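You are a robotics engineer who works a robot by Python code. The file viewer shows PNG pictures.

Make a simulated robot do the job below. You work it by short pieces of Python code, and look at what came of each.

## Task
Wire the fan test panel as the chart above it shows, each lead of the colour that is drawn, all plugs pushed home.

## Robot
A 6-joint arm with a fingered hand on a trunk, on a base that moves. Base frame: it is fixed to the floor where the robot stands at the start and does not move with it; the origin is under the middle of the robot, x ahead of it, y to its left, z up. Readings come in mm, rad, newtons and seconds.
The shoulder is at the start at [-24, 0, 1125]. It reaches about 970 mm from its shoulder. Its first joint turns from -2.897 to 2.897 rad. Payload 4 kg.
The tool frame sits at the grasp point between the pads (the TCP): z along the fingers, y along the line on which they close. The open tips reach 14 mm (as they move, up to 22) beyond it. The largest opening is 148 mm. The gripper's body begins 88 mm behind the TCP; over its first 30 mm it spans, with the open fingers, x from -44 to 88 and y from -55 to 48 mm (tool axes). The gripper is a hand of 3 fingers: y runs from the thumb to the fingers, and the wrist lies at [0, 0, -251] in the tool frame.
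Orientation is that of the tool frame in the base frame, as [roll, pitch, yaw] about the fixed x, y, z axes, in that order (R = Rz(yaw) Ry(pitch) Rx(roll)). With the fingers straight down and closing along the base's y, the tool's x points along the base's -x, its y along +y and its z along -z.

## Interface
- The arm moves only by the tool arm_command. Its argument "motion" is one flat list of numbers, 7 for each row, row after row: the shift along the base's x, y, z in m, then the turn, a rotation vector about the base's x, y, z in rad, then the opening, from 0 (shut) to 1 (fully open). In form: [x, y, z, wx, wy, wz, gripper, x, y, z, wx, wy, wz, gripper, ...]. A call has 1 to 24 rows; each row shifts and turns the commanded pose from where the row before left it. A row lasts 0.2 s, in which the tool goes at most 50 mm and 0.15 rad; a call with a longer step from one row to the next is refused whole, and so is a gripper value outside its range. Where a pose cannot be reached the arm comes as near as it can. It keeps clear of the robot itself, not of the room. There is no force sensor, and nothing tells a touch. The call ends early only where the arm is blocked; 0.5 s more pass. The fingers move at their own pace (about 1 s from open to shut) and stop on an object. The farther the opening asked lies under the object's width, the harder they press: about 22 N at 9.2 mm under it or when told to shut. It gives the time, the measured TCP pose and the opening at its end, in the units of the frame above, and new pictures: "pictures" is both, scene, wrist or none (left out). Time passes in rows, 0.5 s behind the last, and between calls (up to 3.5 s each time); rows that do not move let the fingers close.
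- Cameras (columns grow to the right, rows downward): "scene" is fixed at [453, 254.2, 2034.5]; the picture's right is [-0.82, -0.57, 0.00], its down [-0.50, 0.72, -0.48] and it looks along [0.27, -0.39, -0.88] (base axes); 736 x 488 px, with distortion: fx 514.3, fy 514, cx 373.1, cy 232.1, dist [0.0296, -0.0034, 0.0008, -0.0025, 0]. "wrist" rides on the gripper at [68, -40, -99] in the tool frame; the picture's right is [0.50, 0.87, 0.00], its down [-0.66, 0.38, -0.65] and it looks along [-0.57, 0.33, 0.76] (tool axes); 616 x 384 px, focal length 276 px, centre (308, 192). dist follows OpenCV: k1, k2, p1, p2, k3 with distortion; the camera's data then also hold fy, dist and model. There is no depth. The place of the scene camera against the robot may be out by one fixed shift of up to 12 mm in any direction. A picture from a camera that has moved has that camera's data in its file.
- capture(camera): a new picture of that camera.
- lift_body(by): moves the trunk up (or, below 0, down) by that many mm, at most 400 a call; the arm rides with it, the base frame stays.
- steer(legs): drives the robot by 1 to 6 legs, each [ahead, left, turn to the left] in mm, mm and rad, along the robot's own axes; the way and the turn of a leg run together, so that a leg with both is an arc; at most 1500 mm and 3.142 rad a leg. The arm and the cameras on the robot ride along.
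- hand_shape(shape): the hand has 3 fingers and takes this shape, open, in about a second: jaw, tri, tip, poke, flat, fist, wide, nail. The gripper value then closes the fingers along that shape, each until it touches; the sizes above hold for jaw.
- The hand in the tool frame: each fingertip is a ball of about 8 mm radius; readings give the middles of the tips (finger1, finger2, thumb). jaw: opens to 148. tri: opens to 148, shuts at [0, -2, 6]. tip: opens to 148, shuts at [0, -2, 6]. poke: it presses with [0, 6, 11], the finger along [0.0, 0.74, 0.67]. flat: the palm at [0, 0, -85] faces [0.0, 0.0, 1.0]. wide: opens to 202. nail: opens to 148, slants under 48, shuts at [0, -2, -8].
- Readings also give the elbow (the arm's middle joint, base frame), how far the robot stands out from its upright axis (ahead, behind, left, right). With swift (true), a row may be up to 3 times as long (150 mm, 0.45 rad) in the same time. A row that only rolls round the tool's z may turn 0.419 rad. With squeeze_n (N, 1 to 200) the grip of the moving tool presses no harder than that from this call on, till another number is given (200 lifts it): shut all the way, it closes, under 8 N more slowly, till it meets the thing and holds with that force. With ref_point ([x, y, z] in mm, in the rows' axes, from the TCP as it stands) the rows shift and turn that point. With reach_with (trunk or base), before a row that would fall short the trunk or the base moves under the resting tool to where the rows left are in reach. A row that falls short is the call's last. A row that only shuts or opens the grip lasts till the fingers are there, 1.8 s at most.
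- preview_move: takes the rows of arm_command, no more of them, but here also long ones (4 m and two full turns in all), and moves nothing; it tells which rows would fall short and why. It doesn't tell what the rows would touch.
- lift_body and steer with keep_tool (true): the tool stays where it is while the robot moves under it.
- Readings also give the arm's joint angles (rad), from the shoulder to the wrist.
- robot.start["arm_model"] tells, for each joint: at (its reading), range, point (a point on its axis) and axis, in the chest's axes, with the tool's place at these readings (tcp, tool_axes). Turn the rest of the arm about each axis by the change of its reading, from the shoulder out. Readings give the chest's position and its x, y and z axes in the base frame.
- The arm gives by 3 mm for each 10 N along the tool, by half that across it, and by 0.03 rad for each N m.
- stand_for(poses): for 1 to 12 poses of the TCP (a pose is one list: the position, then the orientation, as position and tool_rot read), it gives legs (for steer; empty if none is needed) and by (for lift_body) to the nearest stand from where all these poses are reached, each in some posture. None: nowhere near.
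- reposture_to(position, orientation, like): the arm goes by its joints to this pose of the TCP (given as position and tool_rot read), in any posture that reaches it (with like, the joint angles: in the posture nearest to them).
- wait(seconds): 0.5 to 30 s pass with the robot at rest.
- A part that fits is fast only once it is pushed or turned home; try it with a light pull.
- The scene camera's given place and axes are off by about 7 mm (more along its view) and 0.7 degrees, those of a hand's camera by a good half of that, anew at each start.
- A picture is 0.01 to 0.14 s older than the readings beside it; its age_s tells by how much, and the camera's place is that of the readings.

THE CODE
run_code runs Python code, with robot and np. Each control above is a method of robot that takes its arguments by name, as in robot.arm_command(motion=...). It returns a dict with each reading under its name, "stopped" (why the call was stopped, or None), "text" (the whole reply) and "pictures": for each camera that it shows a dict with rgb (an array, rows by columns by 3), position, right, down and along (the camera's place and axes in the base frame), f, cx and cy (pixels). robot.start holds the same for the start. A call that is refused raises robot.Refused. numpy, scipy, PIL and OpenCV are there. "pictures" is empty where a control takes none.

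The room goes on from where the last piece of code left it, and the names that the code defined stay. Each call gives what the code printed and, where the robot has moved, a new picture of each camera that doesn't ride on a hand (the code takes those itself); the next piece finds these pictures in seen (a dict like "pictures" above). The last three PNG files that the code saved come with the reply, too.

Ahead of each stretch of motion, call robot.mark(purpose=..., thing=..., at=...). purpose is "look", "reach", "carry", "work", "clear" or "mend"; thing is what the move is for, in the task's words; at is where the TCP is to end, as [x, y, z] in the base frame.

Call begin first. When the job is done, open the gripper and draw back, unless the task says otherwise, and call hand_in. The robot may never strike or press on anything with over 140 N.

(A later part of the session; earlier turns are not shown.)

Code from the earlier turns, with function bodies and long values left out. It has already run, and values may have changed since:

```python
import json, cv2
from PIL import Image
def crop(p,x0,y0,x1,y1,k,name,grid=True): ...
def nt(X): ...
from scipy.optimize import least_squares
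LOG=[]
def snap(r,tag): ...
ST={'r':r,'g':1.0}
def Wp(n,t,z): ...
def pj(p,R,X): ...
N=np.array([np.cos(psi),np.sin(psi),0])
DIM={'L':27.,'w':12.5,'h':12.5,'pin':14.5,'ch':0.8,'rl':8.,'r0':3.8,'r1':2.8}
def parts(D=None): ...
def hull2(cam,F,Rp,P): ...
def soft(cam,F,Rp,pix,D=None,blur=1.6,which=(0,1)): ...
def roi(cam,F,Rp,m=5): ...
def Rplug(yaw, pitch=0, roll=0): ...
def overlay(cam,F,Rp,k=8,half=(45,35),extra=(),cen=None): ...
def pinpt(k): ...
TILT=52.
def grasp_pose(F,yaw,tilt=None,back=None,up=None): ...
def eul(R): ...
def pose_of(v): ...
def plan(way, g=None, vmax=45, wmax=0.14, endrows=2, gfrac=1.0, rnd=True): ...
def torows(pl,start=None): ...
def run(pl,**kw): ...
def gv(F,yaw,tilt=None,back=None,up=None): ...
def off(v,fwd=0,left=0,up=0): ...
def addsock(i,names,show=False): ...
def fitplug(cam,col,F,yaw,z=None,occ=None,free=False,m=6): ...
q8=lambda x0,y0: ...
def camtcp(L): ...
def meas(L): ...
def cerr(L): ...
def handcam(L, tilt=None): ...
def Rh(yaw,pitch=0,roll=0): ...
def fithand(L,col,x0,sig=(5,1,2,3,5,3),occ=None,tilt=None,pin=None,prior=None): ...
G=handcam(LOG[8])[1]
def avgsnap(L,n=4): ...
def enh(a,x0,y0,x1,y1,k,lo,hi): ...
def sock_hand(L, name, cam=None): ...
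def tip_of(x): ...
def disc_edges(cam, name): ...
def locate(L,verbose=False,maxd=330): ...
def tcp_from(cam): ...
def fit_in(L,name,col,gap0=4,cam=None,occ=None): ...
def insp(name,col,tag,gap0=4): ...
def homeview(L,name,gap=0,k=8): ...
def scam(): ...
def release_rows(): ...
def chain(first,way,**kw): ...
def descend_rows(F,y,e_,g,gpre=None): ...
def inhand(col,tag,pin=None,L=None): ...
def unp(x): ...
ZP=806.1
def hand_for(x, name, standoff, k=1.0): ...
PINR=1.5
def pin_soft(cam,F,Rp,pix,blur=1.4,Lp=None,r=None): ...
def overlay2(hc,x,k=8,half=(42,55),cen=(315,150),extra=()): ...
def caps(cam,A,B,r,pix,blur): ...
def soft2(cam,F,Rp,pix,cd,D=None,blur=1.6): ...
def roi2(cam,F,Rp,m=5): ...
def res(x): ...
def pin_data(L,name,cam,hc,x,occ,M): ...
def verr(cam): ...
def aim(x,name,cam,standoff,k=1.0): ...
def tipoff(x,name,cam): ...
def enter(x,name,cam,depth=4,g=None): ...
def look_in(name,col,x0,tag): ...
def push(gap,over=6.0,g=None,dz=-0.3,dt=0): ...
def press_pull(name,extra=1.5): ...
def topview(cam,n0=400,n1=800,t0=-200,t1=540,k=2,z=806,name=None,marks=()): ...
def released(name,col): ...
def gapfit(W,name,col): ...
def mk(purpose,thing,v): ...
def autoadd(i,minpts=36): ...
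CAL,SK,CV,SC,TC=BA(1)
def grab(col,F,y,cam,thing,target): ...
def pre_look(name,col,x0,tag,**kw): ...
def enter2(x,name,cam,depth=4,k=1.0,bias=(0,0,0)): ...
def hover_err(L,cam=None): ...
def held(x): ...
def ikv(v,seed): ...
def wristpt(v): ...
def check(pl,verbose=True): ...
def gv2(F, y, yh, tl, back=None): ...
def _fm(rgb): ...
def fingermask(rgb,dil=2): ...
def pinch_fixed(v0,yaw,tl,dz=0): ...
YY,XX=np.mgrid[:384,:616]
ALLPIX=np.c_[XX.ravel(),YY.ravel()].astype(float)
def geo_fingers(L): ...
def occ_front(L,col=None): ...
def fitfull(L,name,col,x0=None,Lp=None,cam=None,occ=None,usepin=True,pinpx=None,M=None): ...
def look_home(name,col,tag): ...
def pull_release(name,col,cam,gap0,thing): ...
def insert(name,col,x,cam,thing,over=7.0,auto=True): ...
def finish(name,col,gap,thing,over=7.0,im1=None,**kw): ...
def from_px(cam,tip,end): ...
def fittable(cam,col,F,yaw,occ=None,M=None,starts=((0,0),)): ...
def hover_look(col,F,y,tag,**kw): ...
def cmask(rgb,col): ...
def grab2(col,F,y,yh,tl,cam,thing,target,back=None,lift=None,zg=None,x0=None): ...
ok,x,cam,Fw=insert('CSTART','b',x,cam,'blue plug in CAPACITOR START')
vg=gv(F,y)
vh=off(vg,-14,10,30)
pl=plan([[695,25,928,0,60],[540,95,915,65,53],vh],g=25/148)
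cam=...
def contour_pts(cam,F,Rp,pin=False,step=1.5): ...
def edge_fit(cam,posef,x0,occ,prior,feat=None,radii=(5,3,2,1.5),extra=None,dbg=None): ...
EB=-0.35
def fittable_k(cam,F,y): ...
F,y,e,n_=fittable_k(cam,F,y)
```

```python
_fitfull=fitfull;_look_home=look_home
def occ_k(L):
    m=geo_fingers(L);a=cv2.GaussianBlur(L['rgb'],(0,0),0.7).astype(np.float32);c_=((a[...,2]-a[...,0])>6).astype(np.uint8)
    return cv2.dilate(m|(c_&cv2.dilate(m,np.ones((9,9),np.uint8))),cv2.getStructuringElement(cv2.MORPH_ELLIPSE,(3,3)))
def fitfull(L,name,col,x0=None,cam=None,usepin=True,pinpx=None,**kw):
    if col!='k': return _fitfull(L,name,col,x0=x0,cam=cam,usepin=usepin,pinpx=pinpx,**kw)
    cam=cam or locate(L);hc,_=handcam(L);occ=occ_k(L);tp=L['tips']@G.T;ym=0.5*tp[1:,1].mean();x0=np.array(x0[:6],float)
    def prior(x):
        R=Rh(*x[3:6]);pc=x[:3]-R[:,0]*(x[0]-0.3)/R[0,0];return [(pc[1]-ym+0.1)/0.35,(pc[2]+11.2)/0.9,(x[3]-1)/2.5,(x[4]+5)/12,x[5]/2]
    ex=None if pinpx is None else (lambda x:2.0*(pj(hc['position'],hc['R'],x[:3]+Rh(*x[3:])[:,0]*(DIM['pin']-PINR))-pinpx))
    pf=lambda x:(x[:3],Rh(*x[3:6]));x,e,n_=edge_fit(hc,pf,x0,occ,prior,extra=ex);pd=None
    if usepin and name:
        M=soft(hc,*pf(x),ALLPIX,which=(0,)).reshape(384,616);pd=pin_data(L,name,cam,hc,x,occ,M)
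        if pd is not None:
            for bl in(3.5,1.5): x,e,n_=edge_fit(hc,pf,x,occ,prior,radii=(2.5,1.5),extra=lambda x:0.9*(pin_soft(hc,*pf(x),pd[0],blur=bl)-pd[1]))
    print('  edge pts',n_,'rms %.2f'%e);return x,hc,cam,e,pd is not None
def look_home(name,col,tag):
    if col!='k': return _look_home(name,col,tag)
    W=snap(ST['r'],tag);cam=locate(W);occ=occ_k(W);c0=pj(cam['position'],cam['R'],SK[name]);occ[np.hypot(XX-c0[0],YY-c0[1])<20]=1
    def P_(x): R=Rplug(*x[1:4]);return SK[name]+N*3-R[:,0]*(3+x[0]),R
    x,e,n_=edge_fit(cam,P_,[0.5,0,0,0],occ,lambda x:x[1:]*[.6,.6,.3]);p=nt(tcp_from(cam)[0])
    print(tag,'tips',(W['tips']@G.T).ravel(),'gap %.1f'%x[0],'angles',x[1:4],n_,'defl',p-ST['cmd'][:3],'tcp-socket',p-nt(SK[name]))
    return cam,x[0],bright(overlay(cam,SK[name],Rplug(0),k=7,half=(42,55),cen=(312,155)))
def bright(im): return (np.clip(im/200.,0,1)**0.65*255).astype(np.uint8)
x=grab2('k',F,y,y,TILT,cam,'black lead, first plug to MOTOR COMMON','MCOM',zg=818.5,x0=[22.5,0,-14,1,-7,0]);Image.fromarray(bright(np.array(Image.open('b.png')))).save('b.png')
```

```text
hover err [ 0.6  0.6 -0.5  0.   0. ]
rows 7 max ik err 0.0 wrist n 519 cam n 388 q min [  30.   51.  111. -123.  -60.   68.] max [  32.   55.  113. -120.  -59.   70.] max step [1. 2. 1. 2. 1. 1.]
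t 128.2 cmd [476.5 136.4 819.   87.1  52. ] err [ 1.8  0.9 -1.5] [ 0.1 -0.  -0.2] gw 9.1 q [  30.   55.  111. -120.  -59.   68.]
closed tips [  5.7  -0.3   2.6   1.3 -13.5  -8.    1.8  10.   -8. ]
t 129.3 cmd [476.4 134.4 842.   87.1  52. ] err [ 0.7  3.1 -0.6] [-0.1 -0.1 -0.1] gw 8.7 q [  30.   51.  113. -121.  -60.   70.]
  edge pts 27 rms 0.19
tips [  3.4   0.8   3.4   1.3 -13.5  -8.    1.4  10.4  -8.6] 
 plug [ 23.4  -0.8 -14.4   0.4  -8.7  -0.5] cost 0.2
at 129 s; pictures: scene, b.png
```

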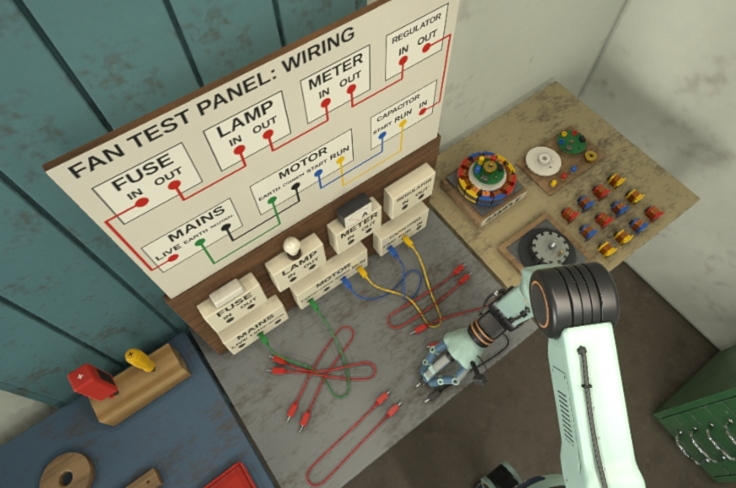

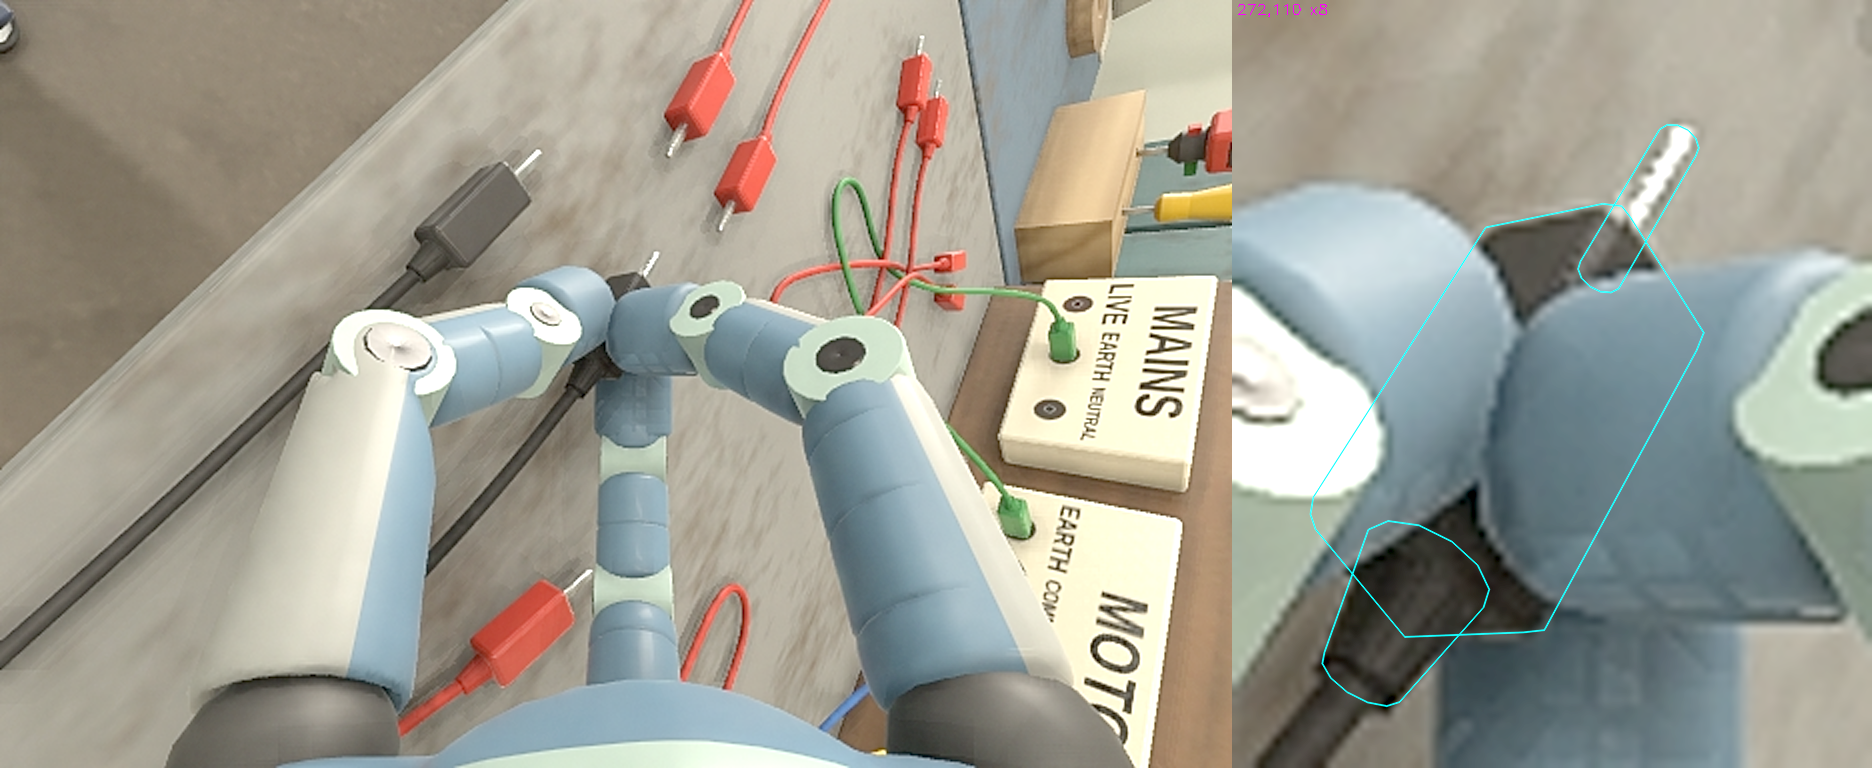

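```python
vp=hand_for(x+[0,0,-0.3,0,-0.7,0],'MCOM',12)+[0,0,1.2,0,0];print(vp)
pl=plan([[500,235,900,65,56],[670,215,900,5,60],vp],vmax=30)
if check(pl): r=run(pl);W,x,cam,to,an=pre_look('MCOM','k',x,'pre MCOM');Image.fromarray(bright(np.array(Image.open('a.png')))).save('a.png')
```

```text
[732.1 211.9 880.3  -0.4  61.4]
rows 14 max ik err 0.0 wrist n 556 cam n 669 q min [  -6.   41.  114. -116.  -60.   57.] max [ 29.  50. 135.  10. -51.  69.] max step [ 4.  3.  6. 12.  2.  2.]
t 132.6 cmd [732.1 211.9 880.3  -0.4  61.4] err [-0.5  3.   0.5] [-0.1 -0.2  0.2] gw 9.3 q [ -6.  50. 114.  10. -52.  57.]
  edge pts 27 rms 0.26
tips [  3.8  -0.4   1.1   1.3 -12.7  -8.    1.4  10.4  -8.6] 
 plug [ 23.   -0.4 -14.9   0.5  -7.9  -0.3] cost 0.3 pin used True {'MCOM': 48} 
 tip rel socket [-12.    2.5   1.2] angles [0.3 1.7]
at 133 s; pictures: scene, a.png
```

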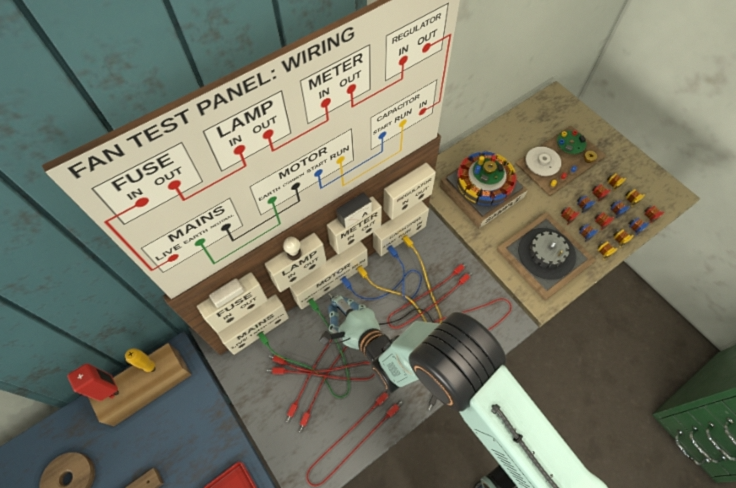

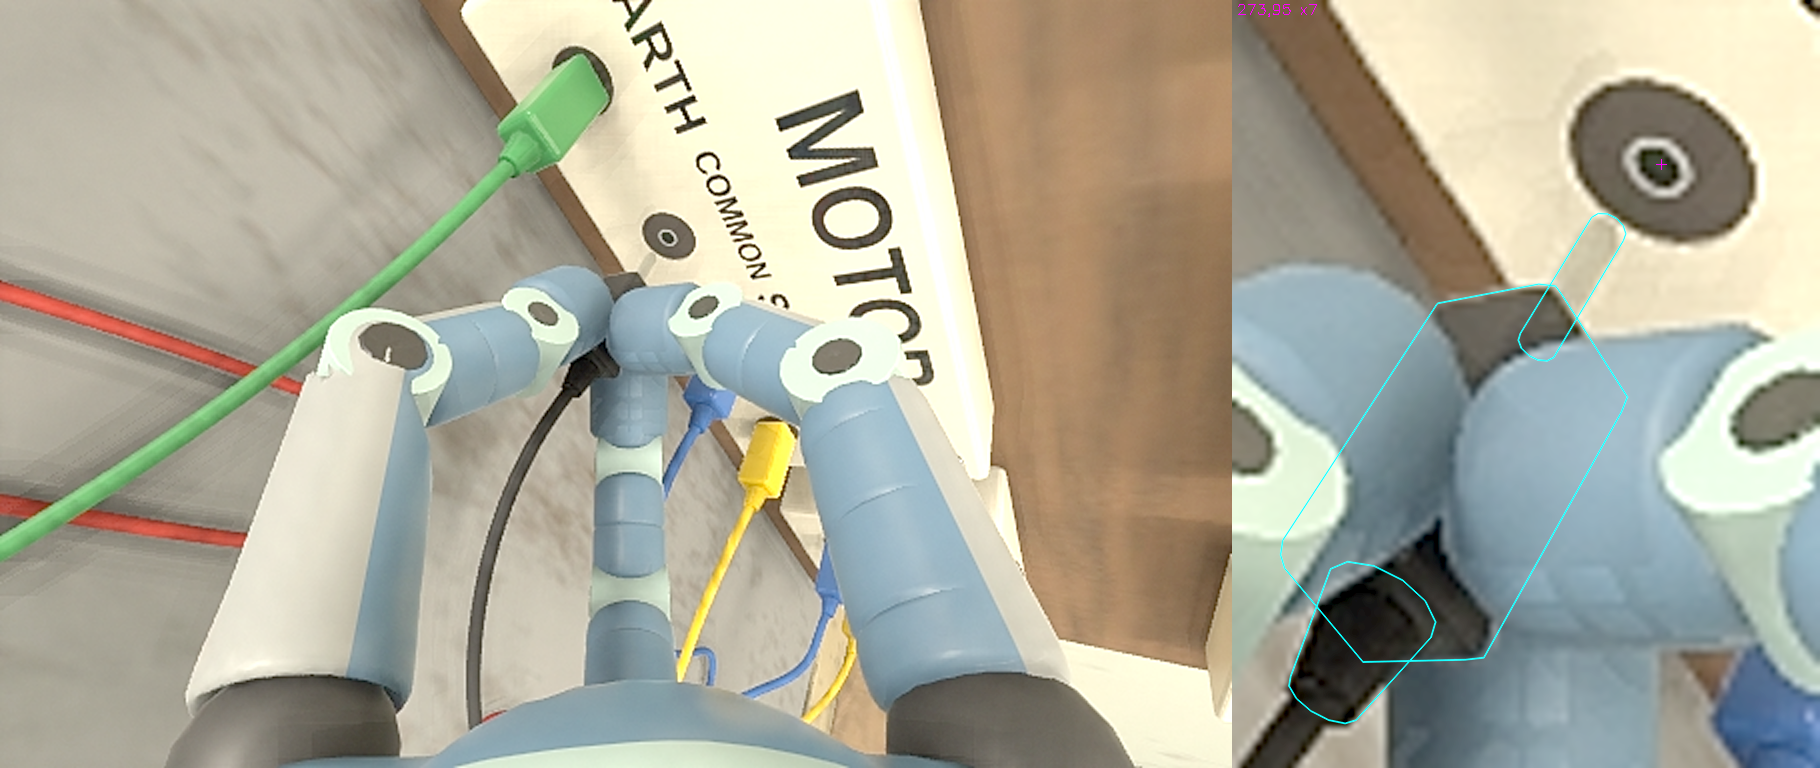

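```python
ipre=len(LOG)-1
def released(name,col):
    W=snap(ST['r'],'released '+name);cam=locate(W);return overlay(cam,SK[name],Rplug(0),k=7,half=(42,50),cen=(308,140))
def release_rows():
    v=ST['cmd'];return [(v+[0.5,0,0,0,0],19/148),(v+[-4,0,4,0,0],21/148),(v+[-16,2,16,0,0],25/148)]
ok,x,cam,Fw=insert('MCOM','k',x,cam,'black plug in MOTOR COMMON');print(ok)
```

```text
t 134.1 cmd [748.6 209.5 880.1  -0.5  59.9] err [-1.7  2.3 -1.3] [-0.1  0.1 -0.2] gw 10.4 q [ -6.  50. 111.  10. -47.  56.]
  edge pts 25 rms 0.18
tips [  5.9  -0.5   3.1   1.5 -13.1  -7.8   0.4  10.5  -7.1] 
 plug [ 22.6  -0.2 -15.    1.4  -9.9   0.5] front rel socket [-10.3  -1.1  -1.3] angles [ 0.7 -1.9] defl [ 0.1  1.  -1.4] cost 0.2
t 135.6 cmd [766.  209.5 878.4  -0.5  59.9] err [-4.9  2.7  0.9] [-0.   0.1 -0.3] gw 11.3 q [ -6.  51. 108.  10. -44.  56.]
push MCOM tips [  1.6   0.3   1.7   1.3 -11.9  -8.1   0.4  10.5  -7.1] gap -0.1 angles [ 0.7 -0.5 -0.1] 13 defl [-5.   1.5  1.5] tcp-socket [-22.6   0.   11.6]
t 136.5 cmd [758.4 209.5 880.6  -0.5  59.9] err [ 0.7  2.6 -1.1] [-0.1 -0.  -0.2] gw 10.5 q [ -6.  50. 109.  10. -45.  56.]
pull MCOM tips [  1.6   0.3   1.7   0.6 -13.2  -8.2   1.3  10.6  -8.1] gap -0.2 angles [ 1.  -0.7  0.1] 11 defl [ 1.3  1.4 -0.3] tcp-socket [-23.8  -0.1  11.9]
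t 138.2 cmd [742.4 211.5 896.6  -0.5  59.9] err [-0.5  1.6 -0.3] [-0.1 -0.  -0.2] gw 24.7 q [ -6.  47. 113.  11. -46.  56.]
True
at 138 s; pictures: scene, c.png, a.png, b.png
```

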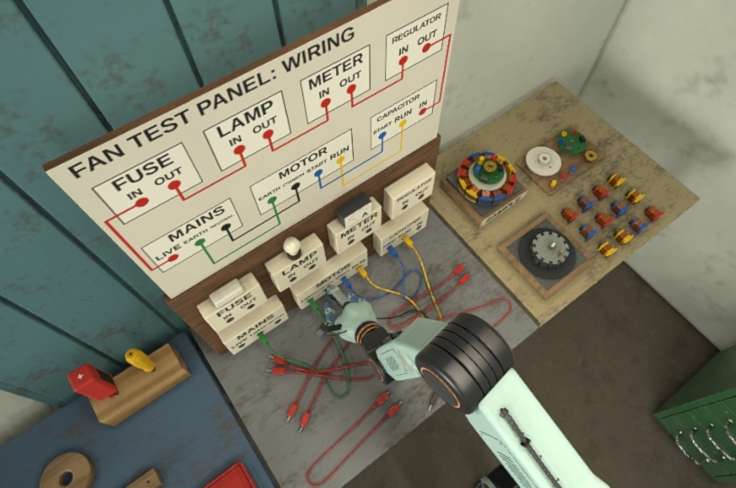

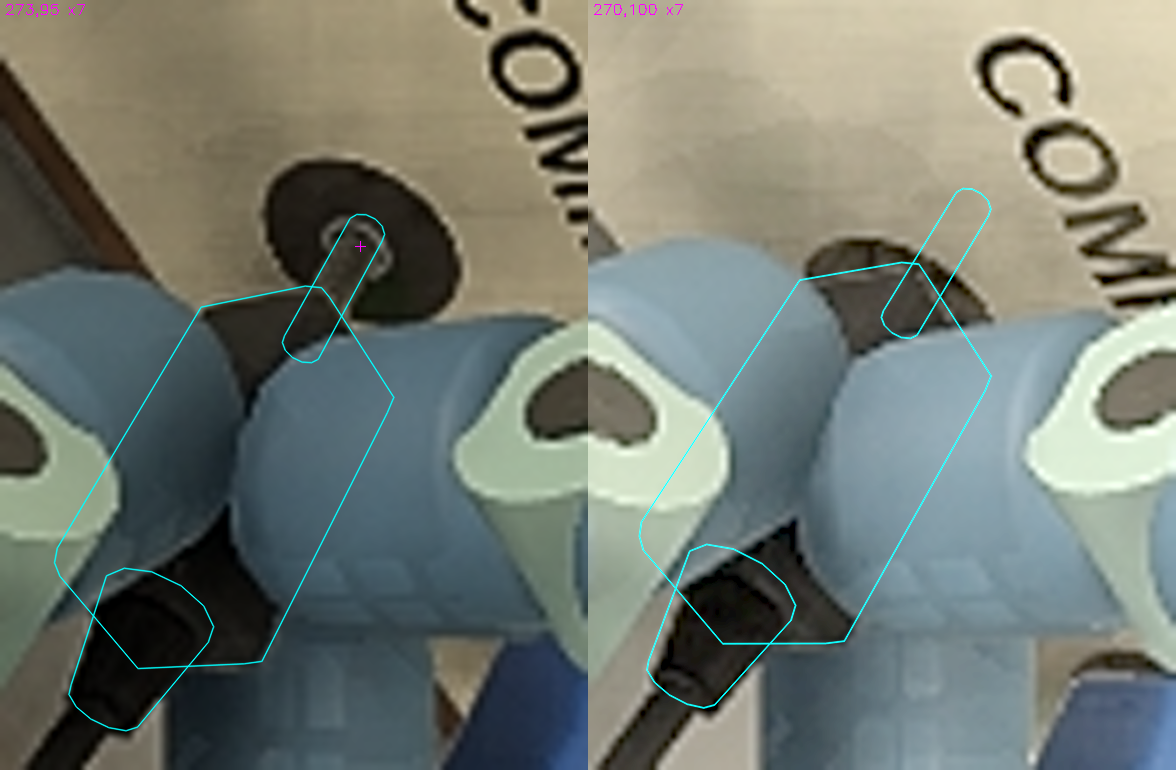

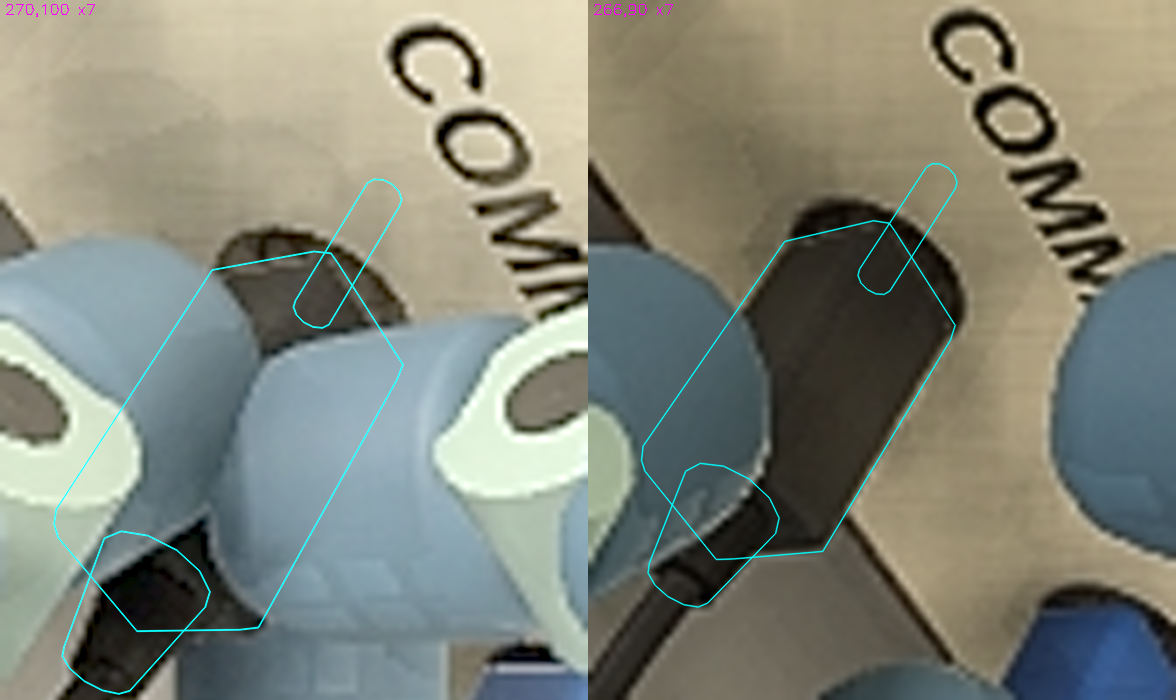

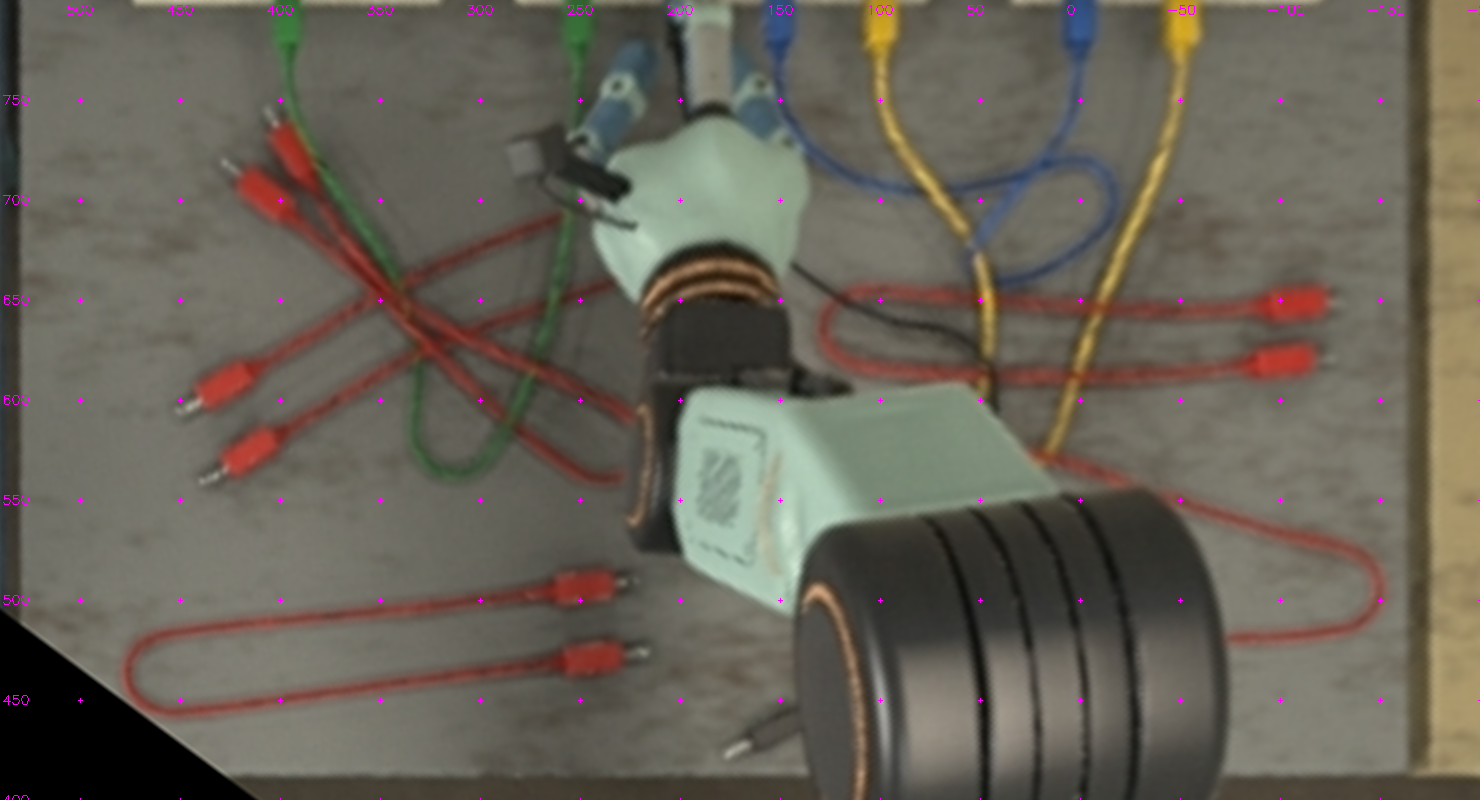

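```python
def seat(L,name,col,k=9):
    cam=locate(L);c0=pj(cam['position'],cam['R'],SK[name]-N*14);occ=fingermask(L['rgb'],2);M=cmask(L['rgb'],col);x=np.array([0.3,0,0,0,0.])
    def P_(x): R=Rplug(*x[1:4]);return SK[name]+N*3-R[:,0]*(3+x[0]),R
    pix=roi2(cam,*P_(x),4);pix=pix[occ[pix[:,1],pix[:,0]]==0];mm=M[pix[:,1],pix[:,0]]
    o=least_squares(lambda x:np.r_[soft2(cam,*P_(x),pix,x[4])-mm,x[1:]*[.5,.5,.1,1]],x+1e-3,loss='soft_l1',f_scale=.4,max_nfev=25);print(L['tag'],name,cam['used'],'gap %.2f'%o.x[0],o.x[1:4])
    return overlay(cam,SK[name],Rplug(0),k=k,half=(40,42),cen=c0)
t=[seat(LOG[ipre],'MEARTH','g',7),seat(LOG[-1],'MEARTH','g',7),seat(LOG[ipre],'MRUN','y',7)]
Image.fromarray(np.hstack(t)).save('a.png')
```

```text
pre MCOM MEARTH {'MCOM': 48} gap 0.02 [ 1.1  1.8 -4.2]
released MCOM MEARTH {'MCOM': 36} gap -0.04 [ 2.2 -0.5 -5.4]
pre MCOM MRUN {'MCOM': 48} gap -0.21 [ 1.   1.2 -3.4]
at 138 s; pictures: a.png
```

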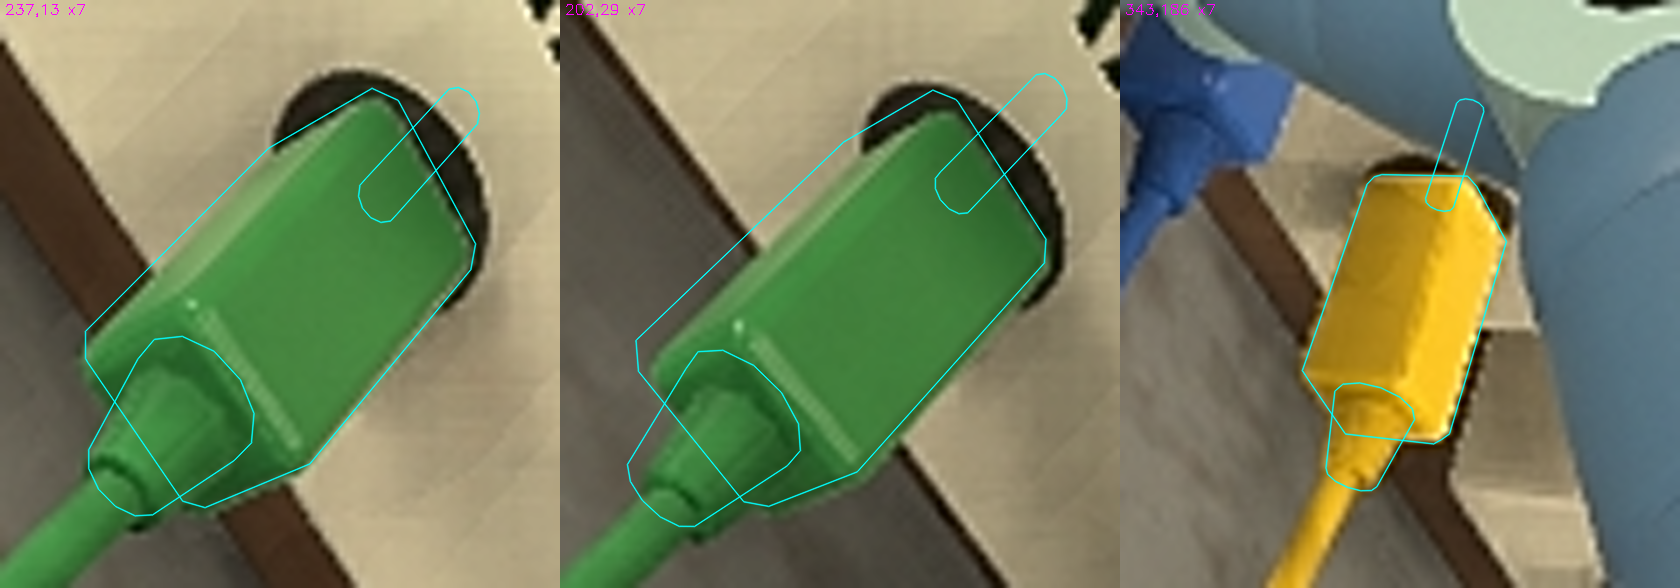

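```python
import inspect
print(ST['cmd'])
sc=scam()
topview(sc,name='b.png')
from PIL import Image
Image.fromarray(sc['rgb']).resize((1472,976),Image.LANCZOS).save('a.png')
```

```text
[742.4 211.5 896.6  -0.5  59.9]
at 138 s; pictures: b.png, a.png
```

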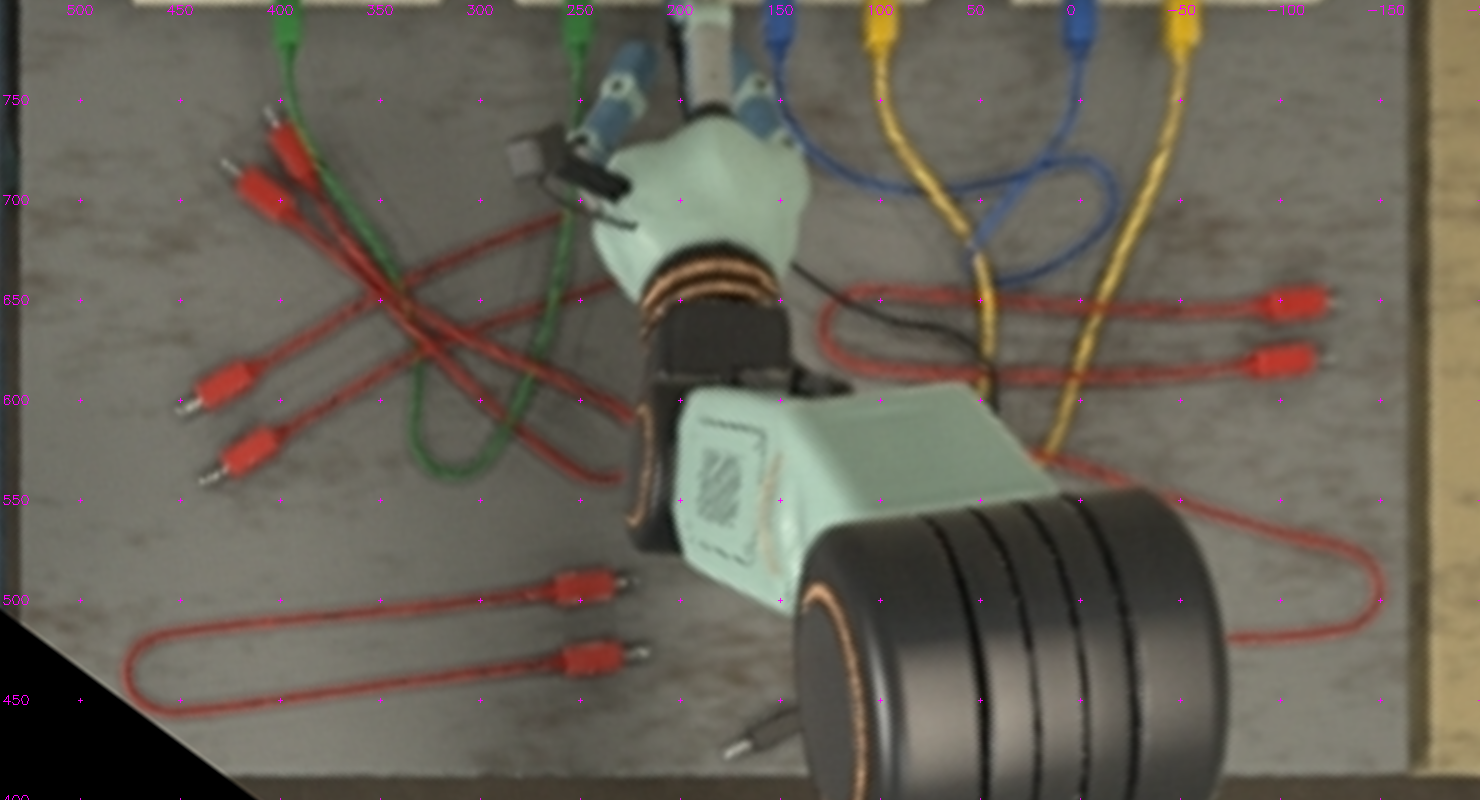

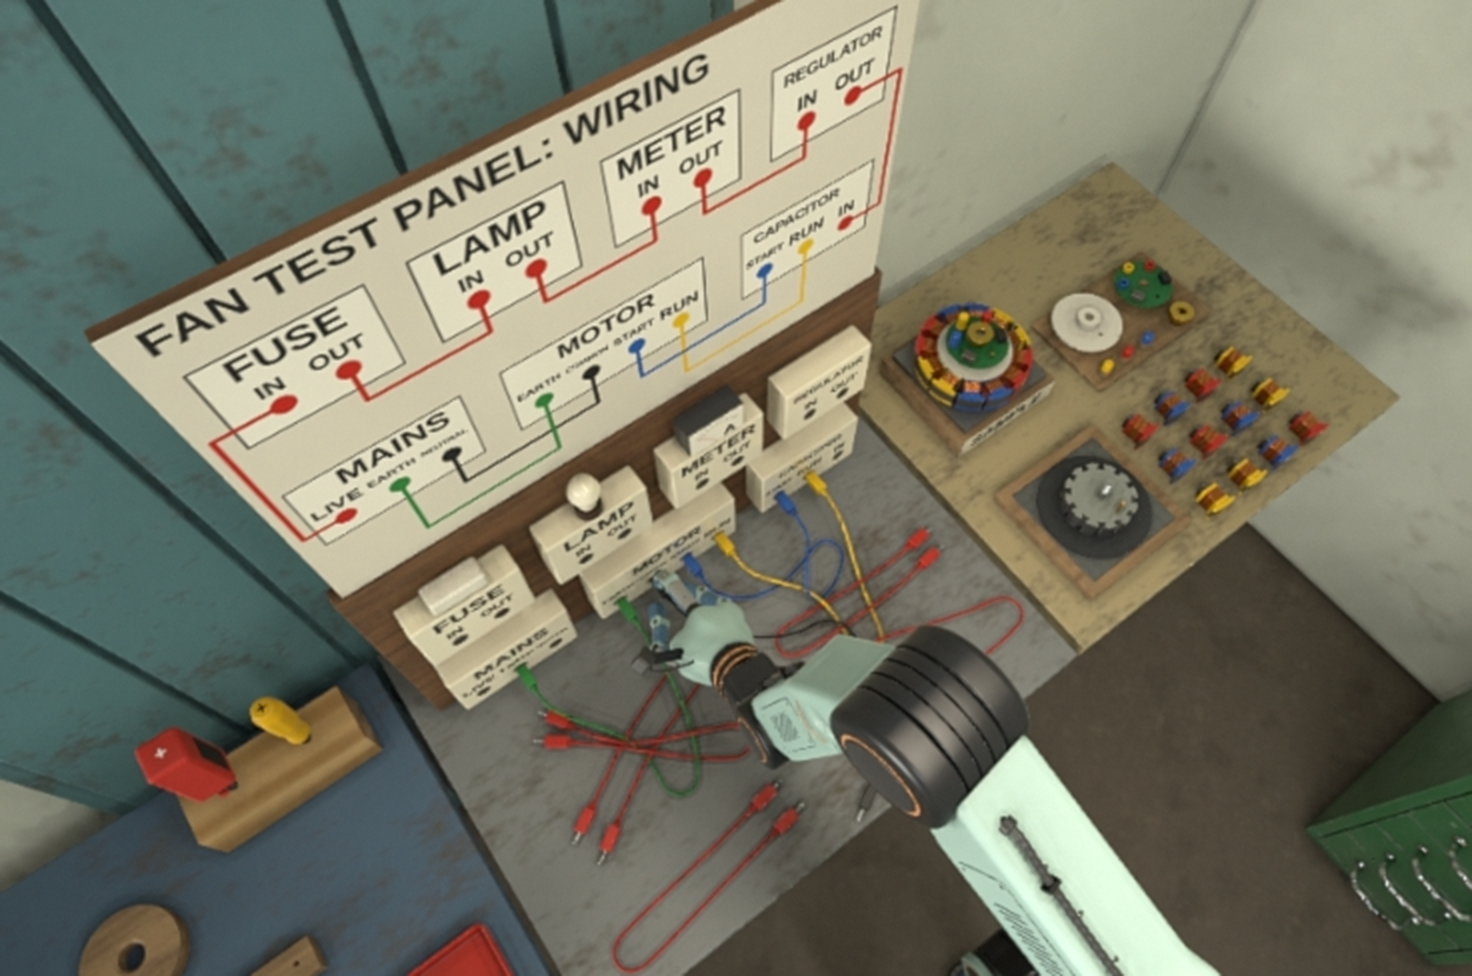

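```python
topview(sc,n0=400,n1=560,t0=60,t1=300,k=6,name='b.png',marks=[(Wp(428,165,ZP),118)])
F=Wp(428,165,ZP);y=118
vg=gv(F,y);vh=off(vg,-14,10,30);print(vg,vh)
pl=plan([[690,205,925,10,55],[520,150,900,85,52],vh],g=25/148)
print(check(pl))
```

```text
[438.6 145.  818.1 118.   52. ] [436.4 128.  848.1 118.   52. ]
rows 16 max ik err 0.0 wrist n 593 cam n 657 q min [  -4.   38.  103. -147.  -69.   59.] max [ 28.  53. 126.   2. -44.  79.] max step [ 5.  3.  5. 15.  3.  4.]
True
at 138 s; pictures: b.png
```

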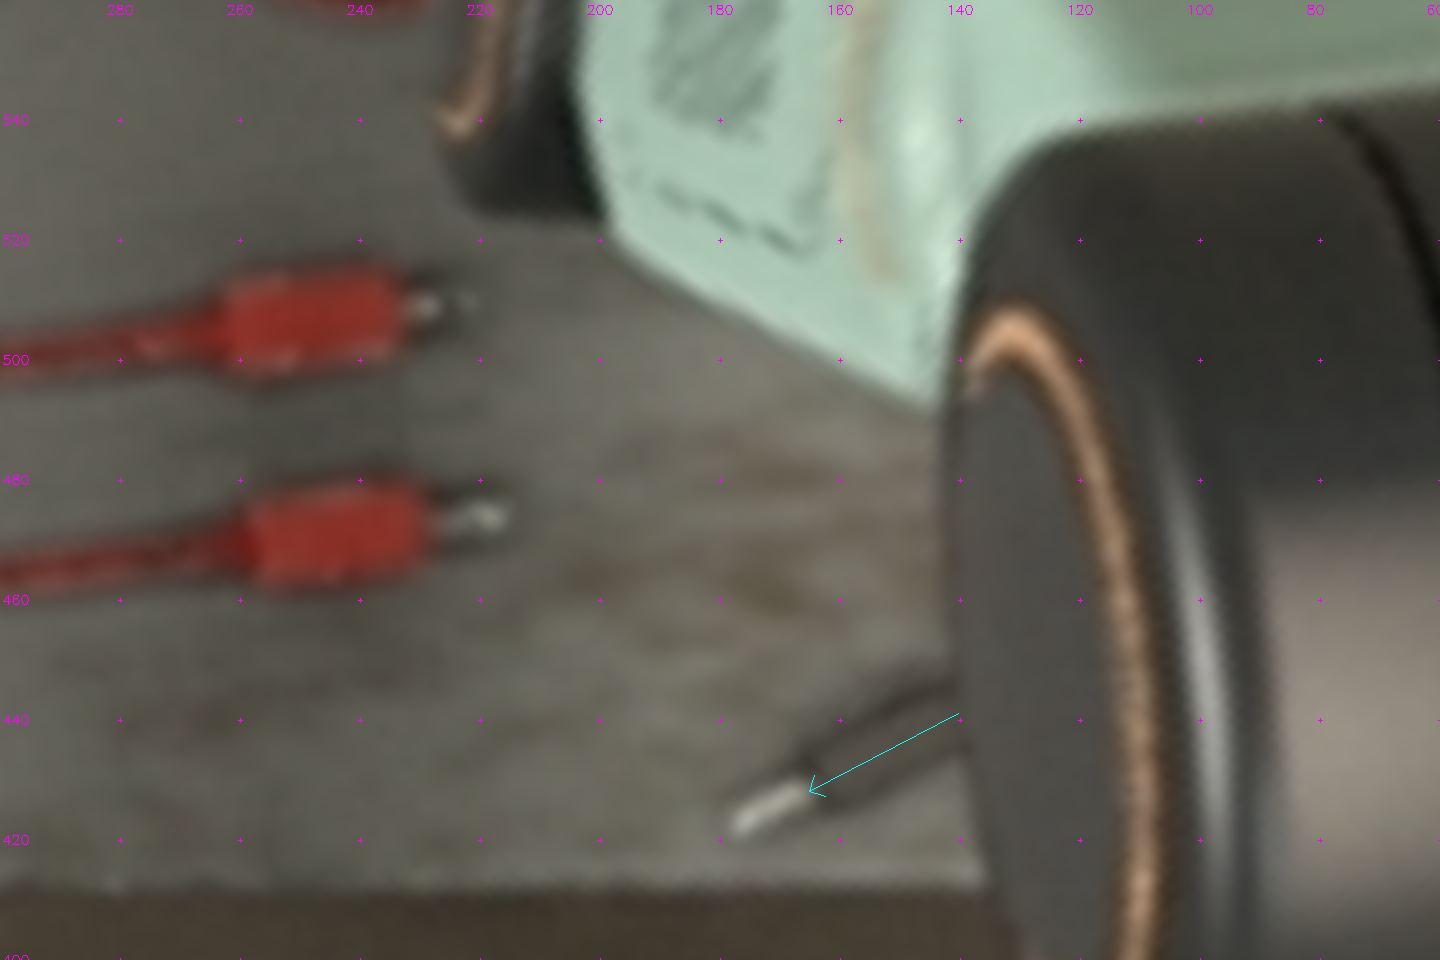

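```python
mk('reach','black lead, second plug',vg);run(pl)
W=snap(ST['r'],'hover k2');cam=locate(W,True)
F1,y1,e,n_=fittable_k(cam,F,y);print(nt(F1),y1,e,n_)
Image.fromarray(np.hstack([cv2.resize(W['rgb'],None,fx=2,fy=2,interpolation=cv2.INTER_CUBIC),bright(overlay(cam,F1,Rplug(y1),k=8,half=(40,48)))])).save('a.png')
```

```text
t 141.8 cmd [436.4 128.  848.1 118.   52. ] err [-0.5  0.3 -1.1] [-0.  -0.1 -0.2] gw 24.8 q [  26.   53.  103. -146.  -69.   70.]
[426.8 165.3 806.1] 116.11940398538671 0.2566221523845323 43
at 142 s; pictures: scene, a.png
```

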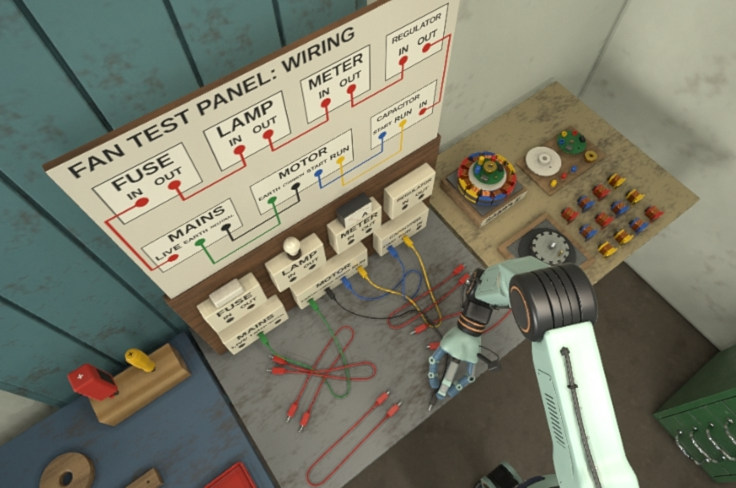

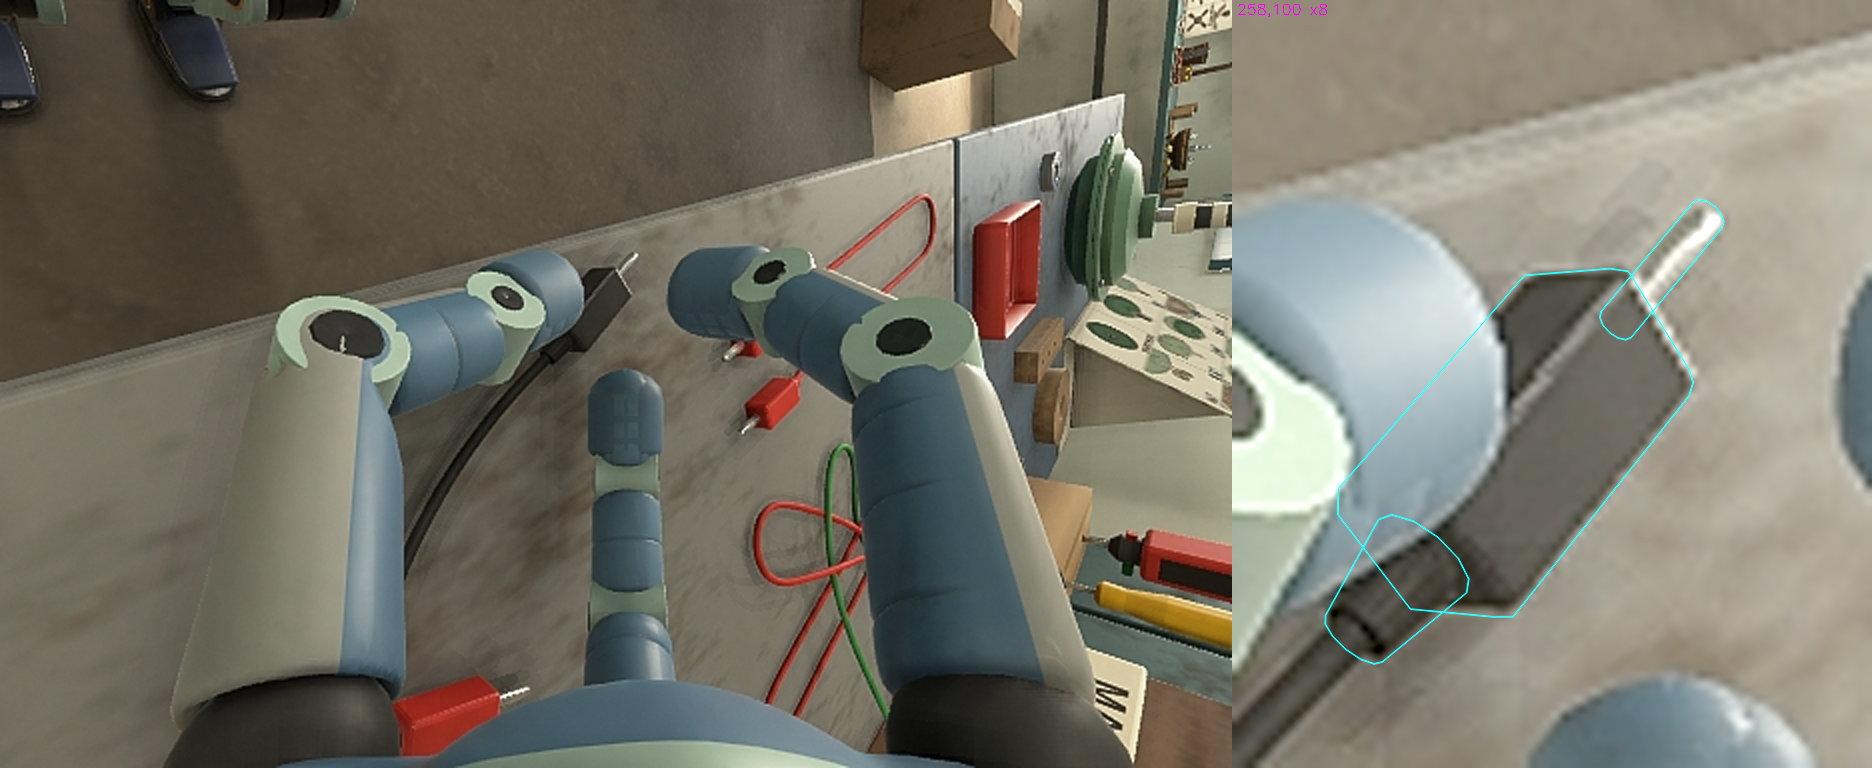

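```python
x=grab2('k',F1,y1,y1,52,cam,'black lead to MAINS NEUTRAL','NEU',lift=[4,0,0,-5,0],zg=818.5,x0=[22.5,0,-14,1,-7,0]);print(held(x))
vp=hand_for(x+[0,0,-0.3,0,-0.7,0],'NEU',12)+[0,0,1,0,0];print(vp)
pl=plan([[500,165,880,85,54],[660,310,905,15,vp[4]],vp+[-25,0,6,0,0],vp],vmax=32);print(check(pl))
```

```text
hover err [-0.1  0.3 -0.8  0.   0. ]
rows 7 max ik err 0.0 wrist n 591 cam n 382 q min [  24.   53.  103. -146.  -68.   69.] max [  25.   56.  104. -143.  -65.   70.] max step [1. 1. 0. 2. 1. 0.]
t 143.9 cmd [436.8 144.8 819.3 116.1  52. ] err [-0.3  1.3 -0.8] [-0.   0.1  0.1] gw 11.4 q [  24.   56.  103. -143.  -65.   69.]
closed tips [  3.5   0.8   2.7   2.9 -13.2  -6.9   0.2  10.8  -7.8]
t 145.0 cmd [441.7 143.  842.3 111.1  52. ] err [0.6 1.  0.3] [-0.2  0.2  0.5] gw 11.9 q [  26.   53.  106. -140.  -65.   70.]
  edge pts 28 rms 0.14
tips [  3.    0.    2.3   0.6 -12.7  -6.8   0.1  11.1  -8.5] 
 plug [ 22.3   0.1 -14.9   1.4  -8.8  -0.3] cost 0.1
True
[732.8 349.3 880.7  -1.4  61.5]
rows 16 max ik err 0.0 wrist n 570 cam n 671 q min [ -23.   43.  107. -136.  -65.   48.] max [ 27.  52. 131.  32. -48.  73.] max step [ 7.  3.  8. 15.  3.  5.]
True
at 145 s; pictures: scene, b.png
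```

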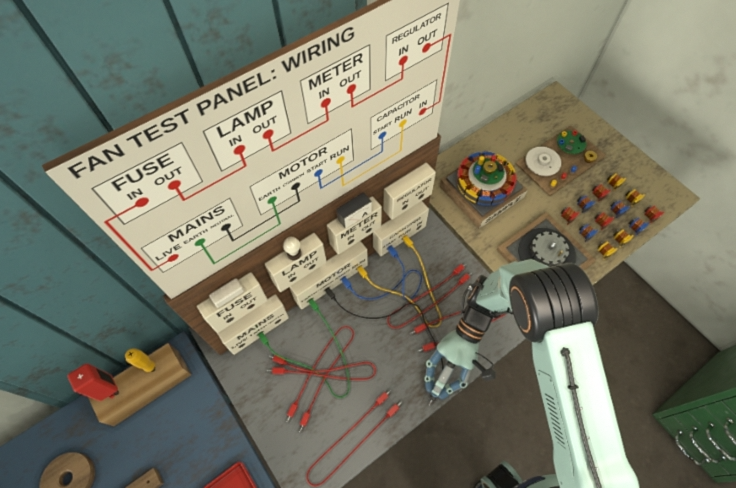

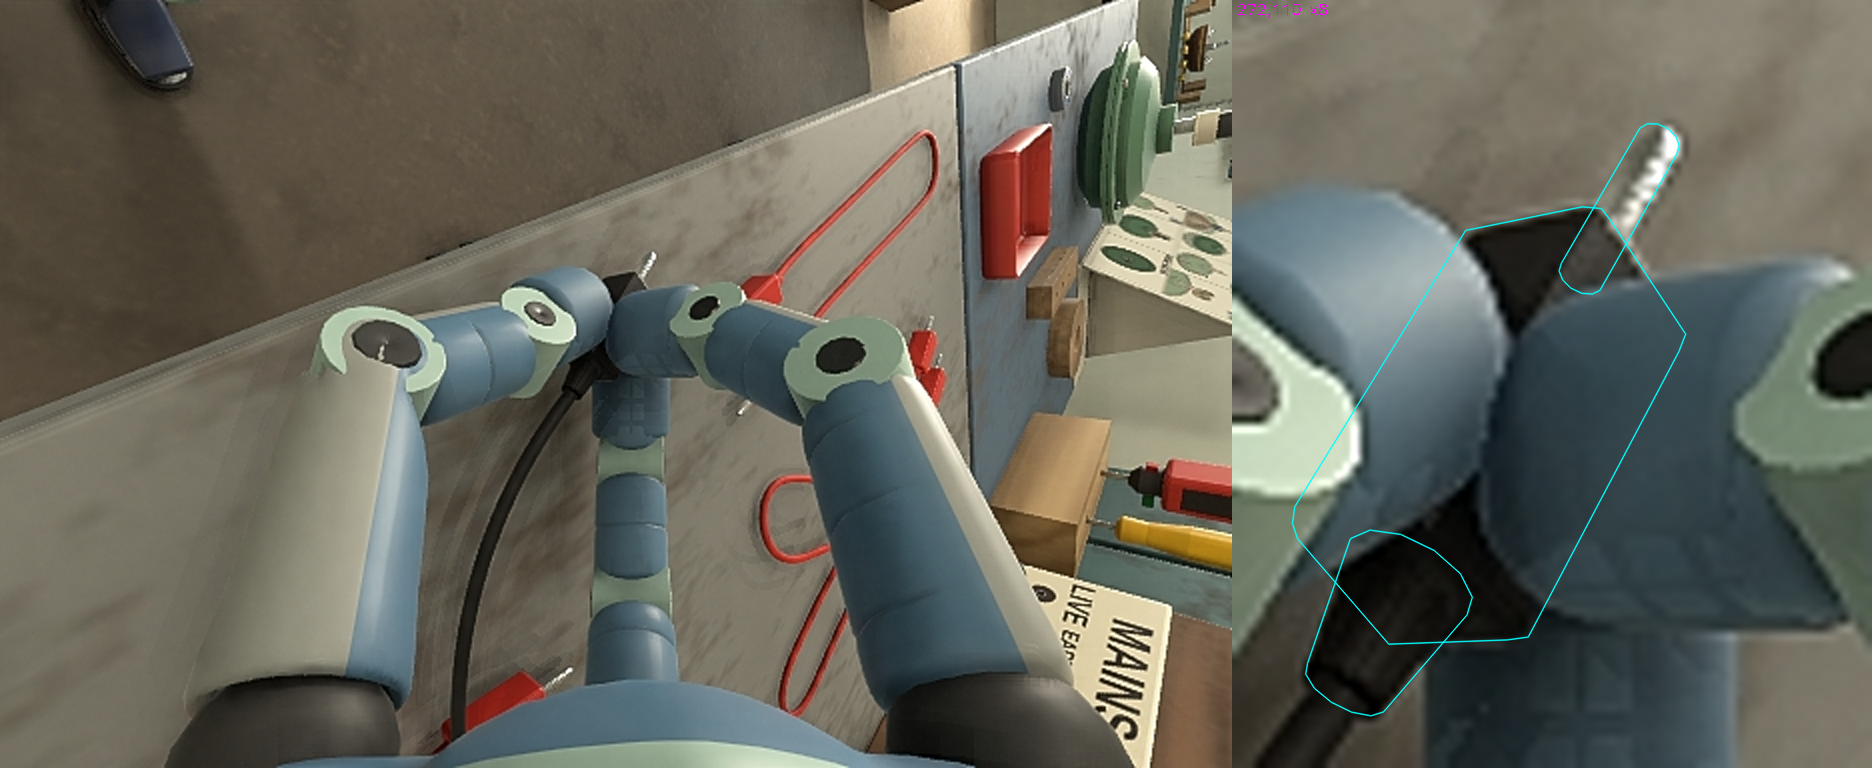

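```python
run(pl);W,x,cam,to,an=pre_look('NEU','k',x,'pre NEU')
```

```text
t 148.7 cmd [732.8 349.3 880.7  -1.4  61.5] err [ 1.4  3.3 -0.8] [-0.1 -0.   0.2] gw 11.8 q [-23.  52. 106.  33. -48.  48.]
  edge pts 26 rms 0.24
tips [  3.8  -0.6   2.5  -0.8 -11.1  -7.5  -0.    9.8  -7.7] 
 plug [ 21.4   0.2 -16.6   1.6 -12.5   0.4] cost 0.2 pin used True {'NEU': 48} 
 tip rel socket [-11.5   1.4  -2. ] angles [ 0.3 -2.9]
at 149 s; pictures: scene, a.png
```

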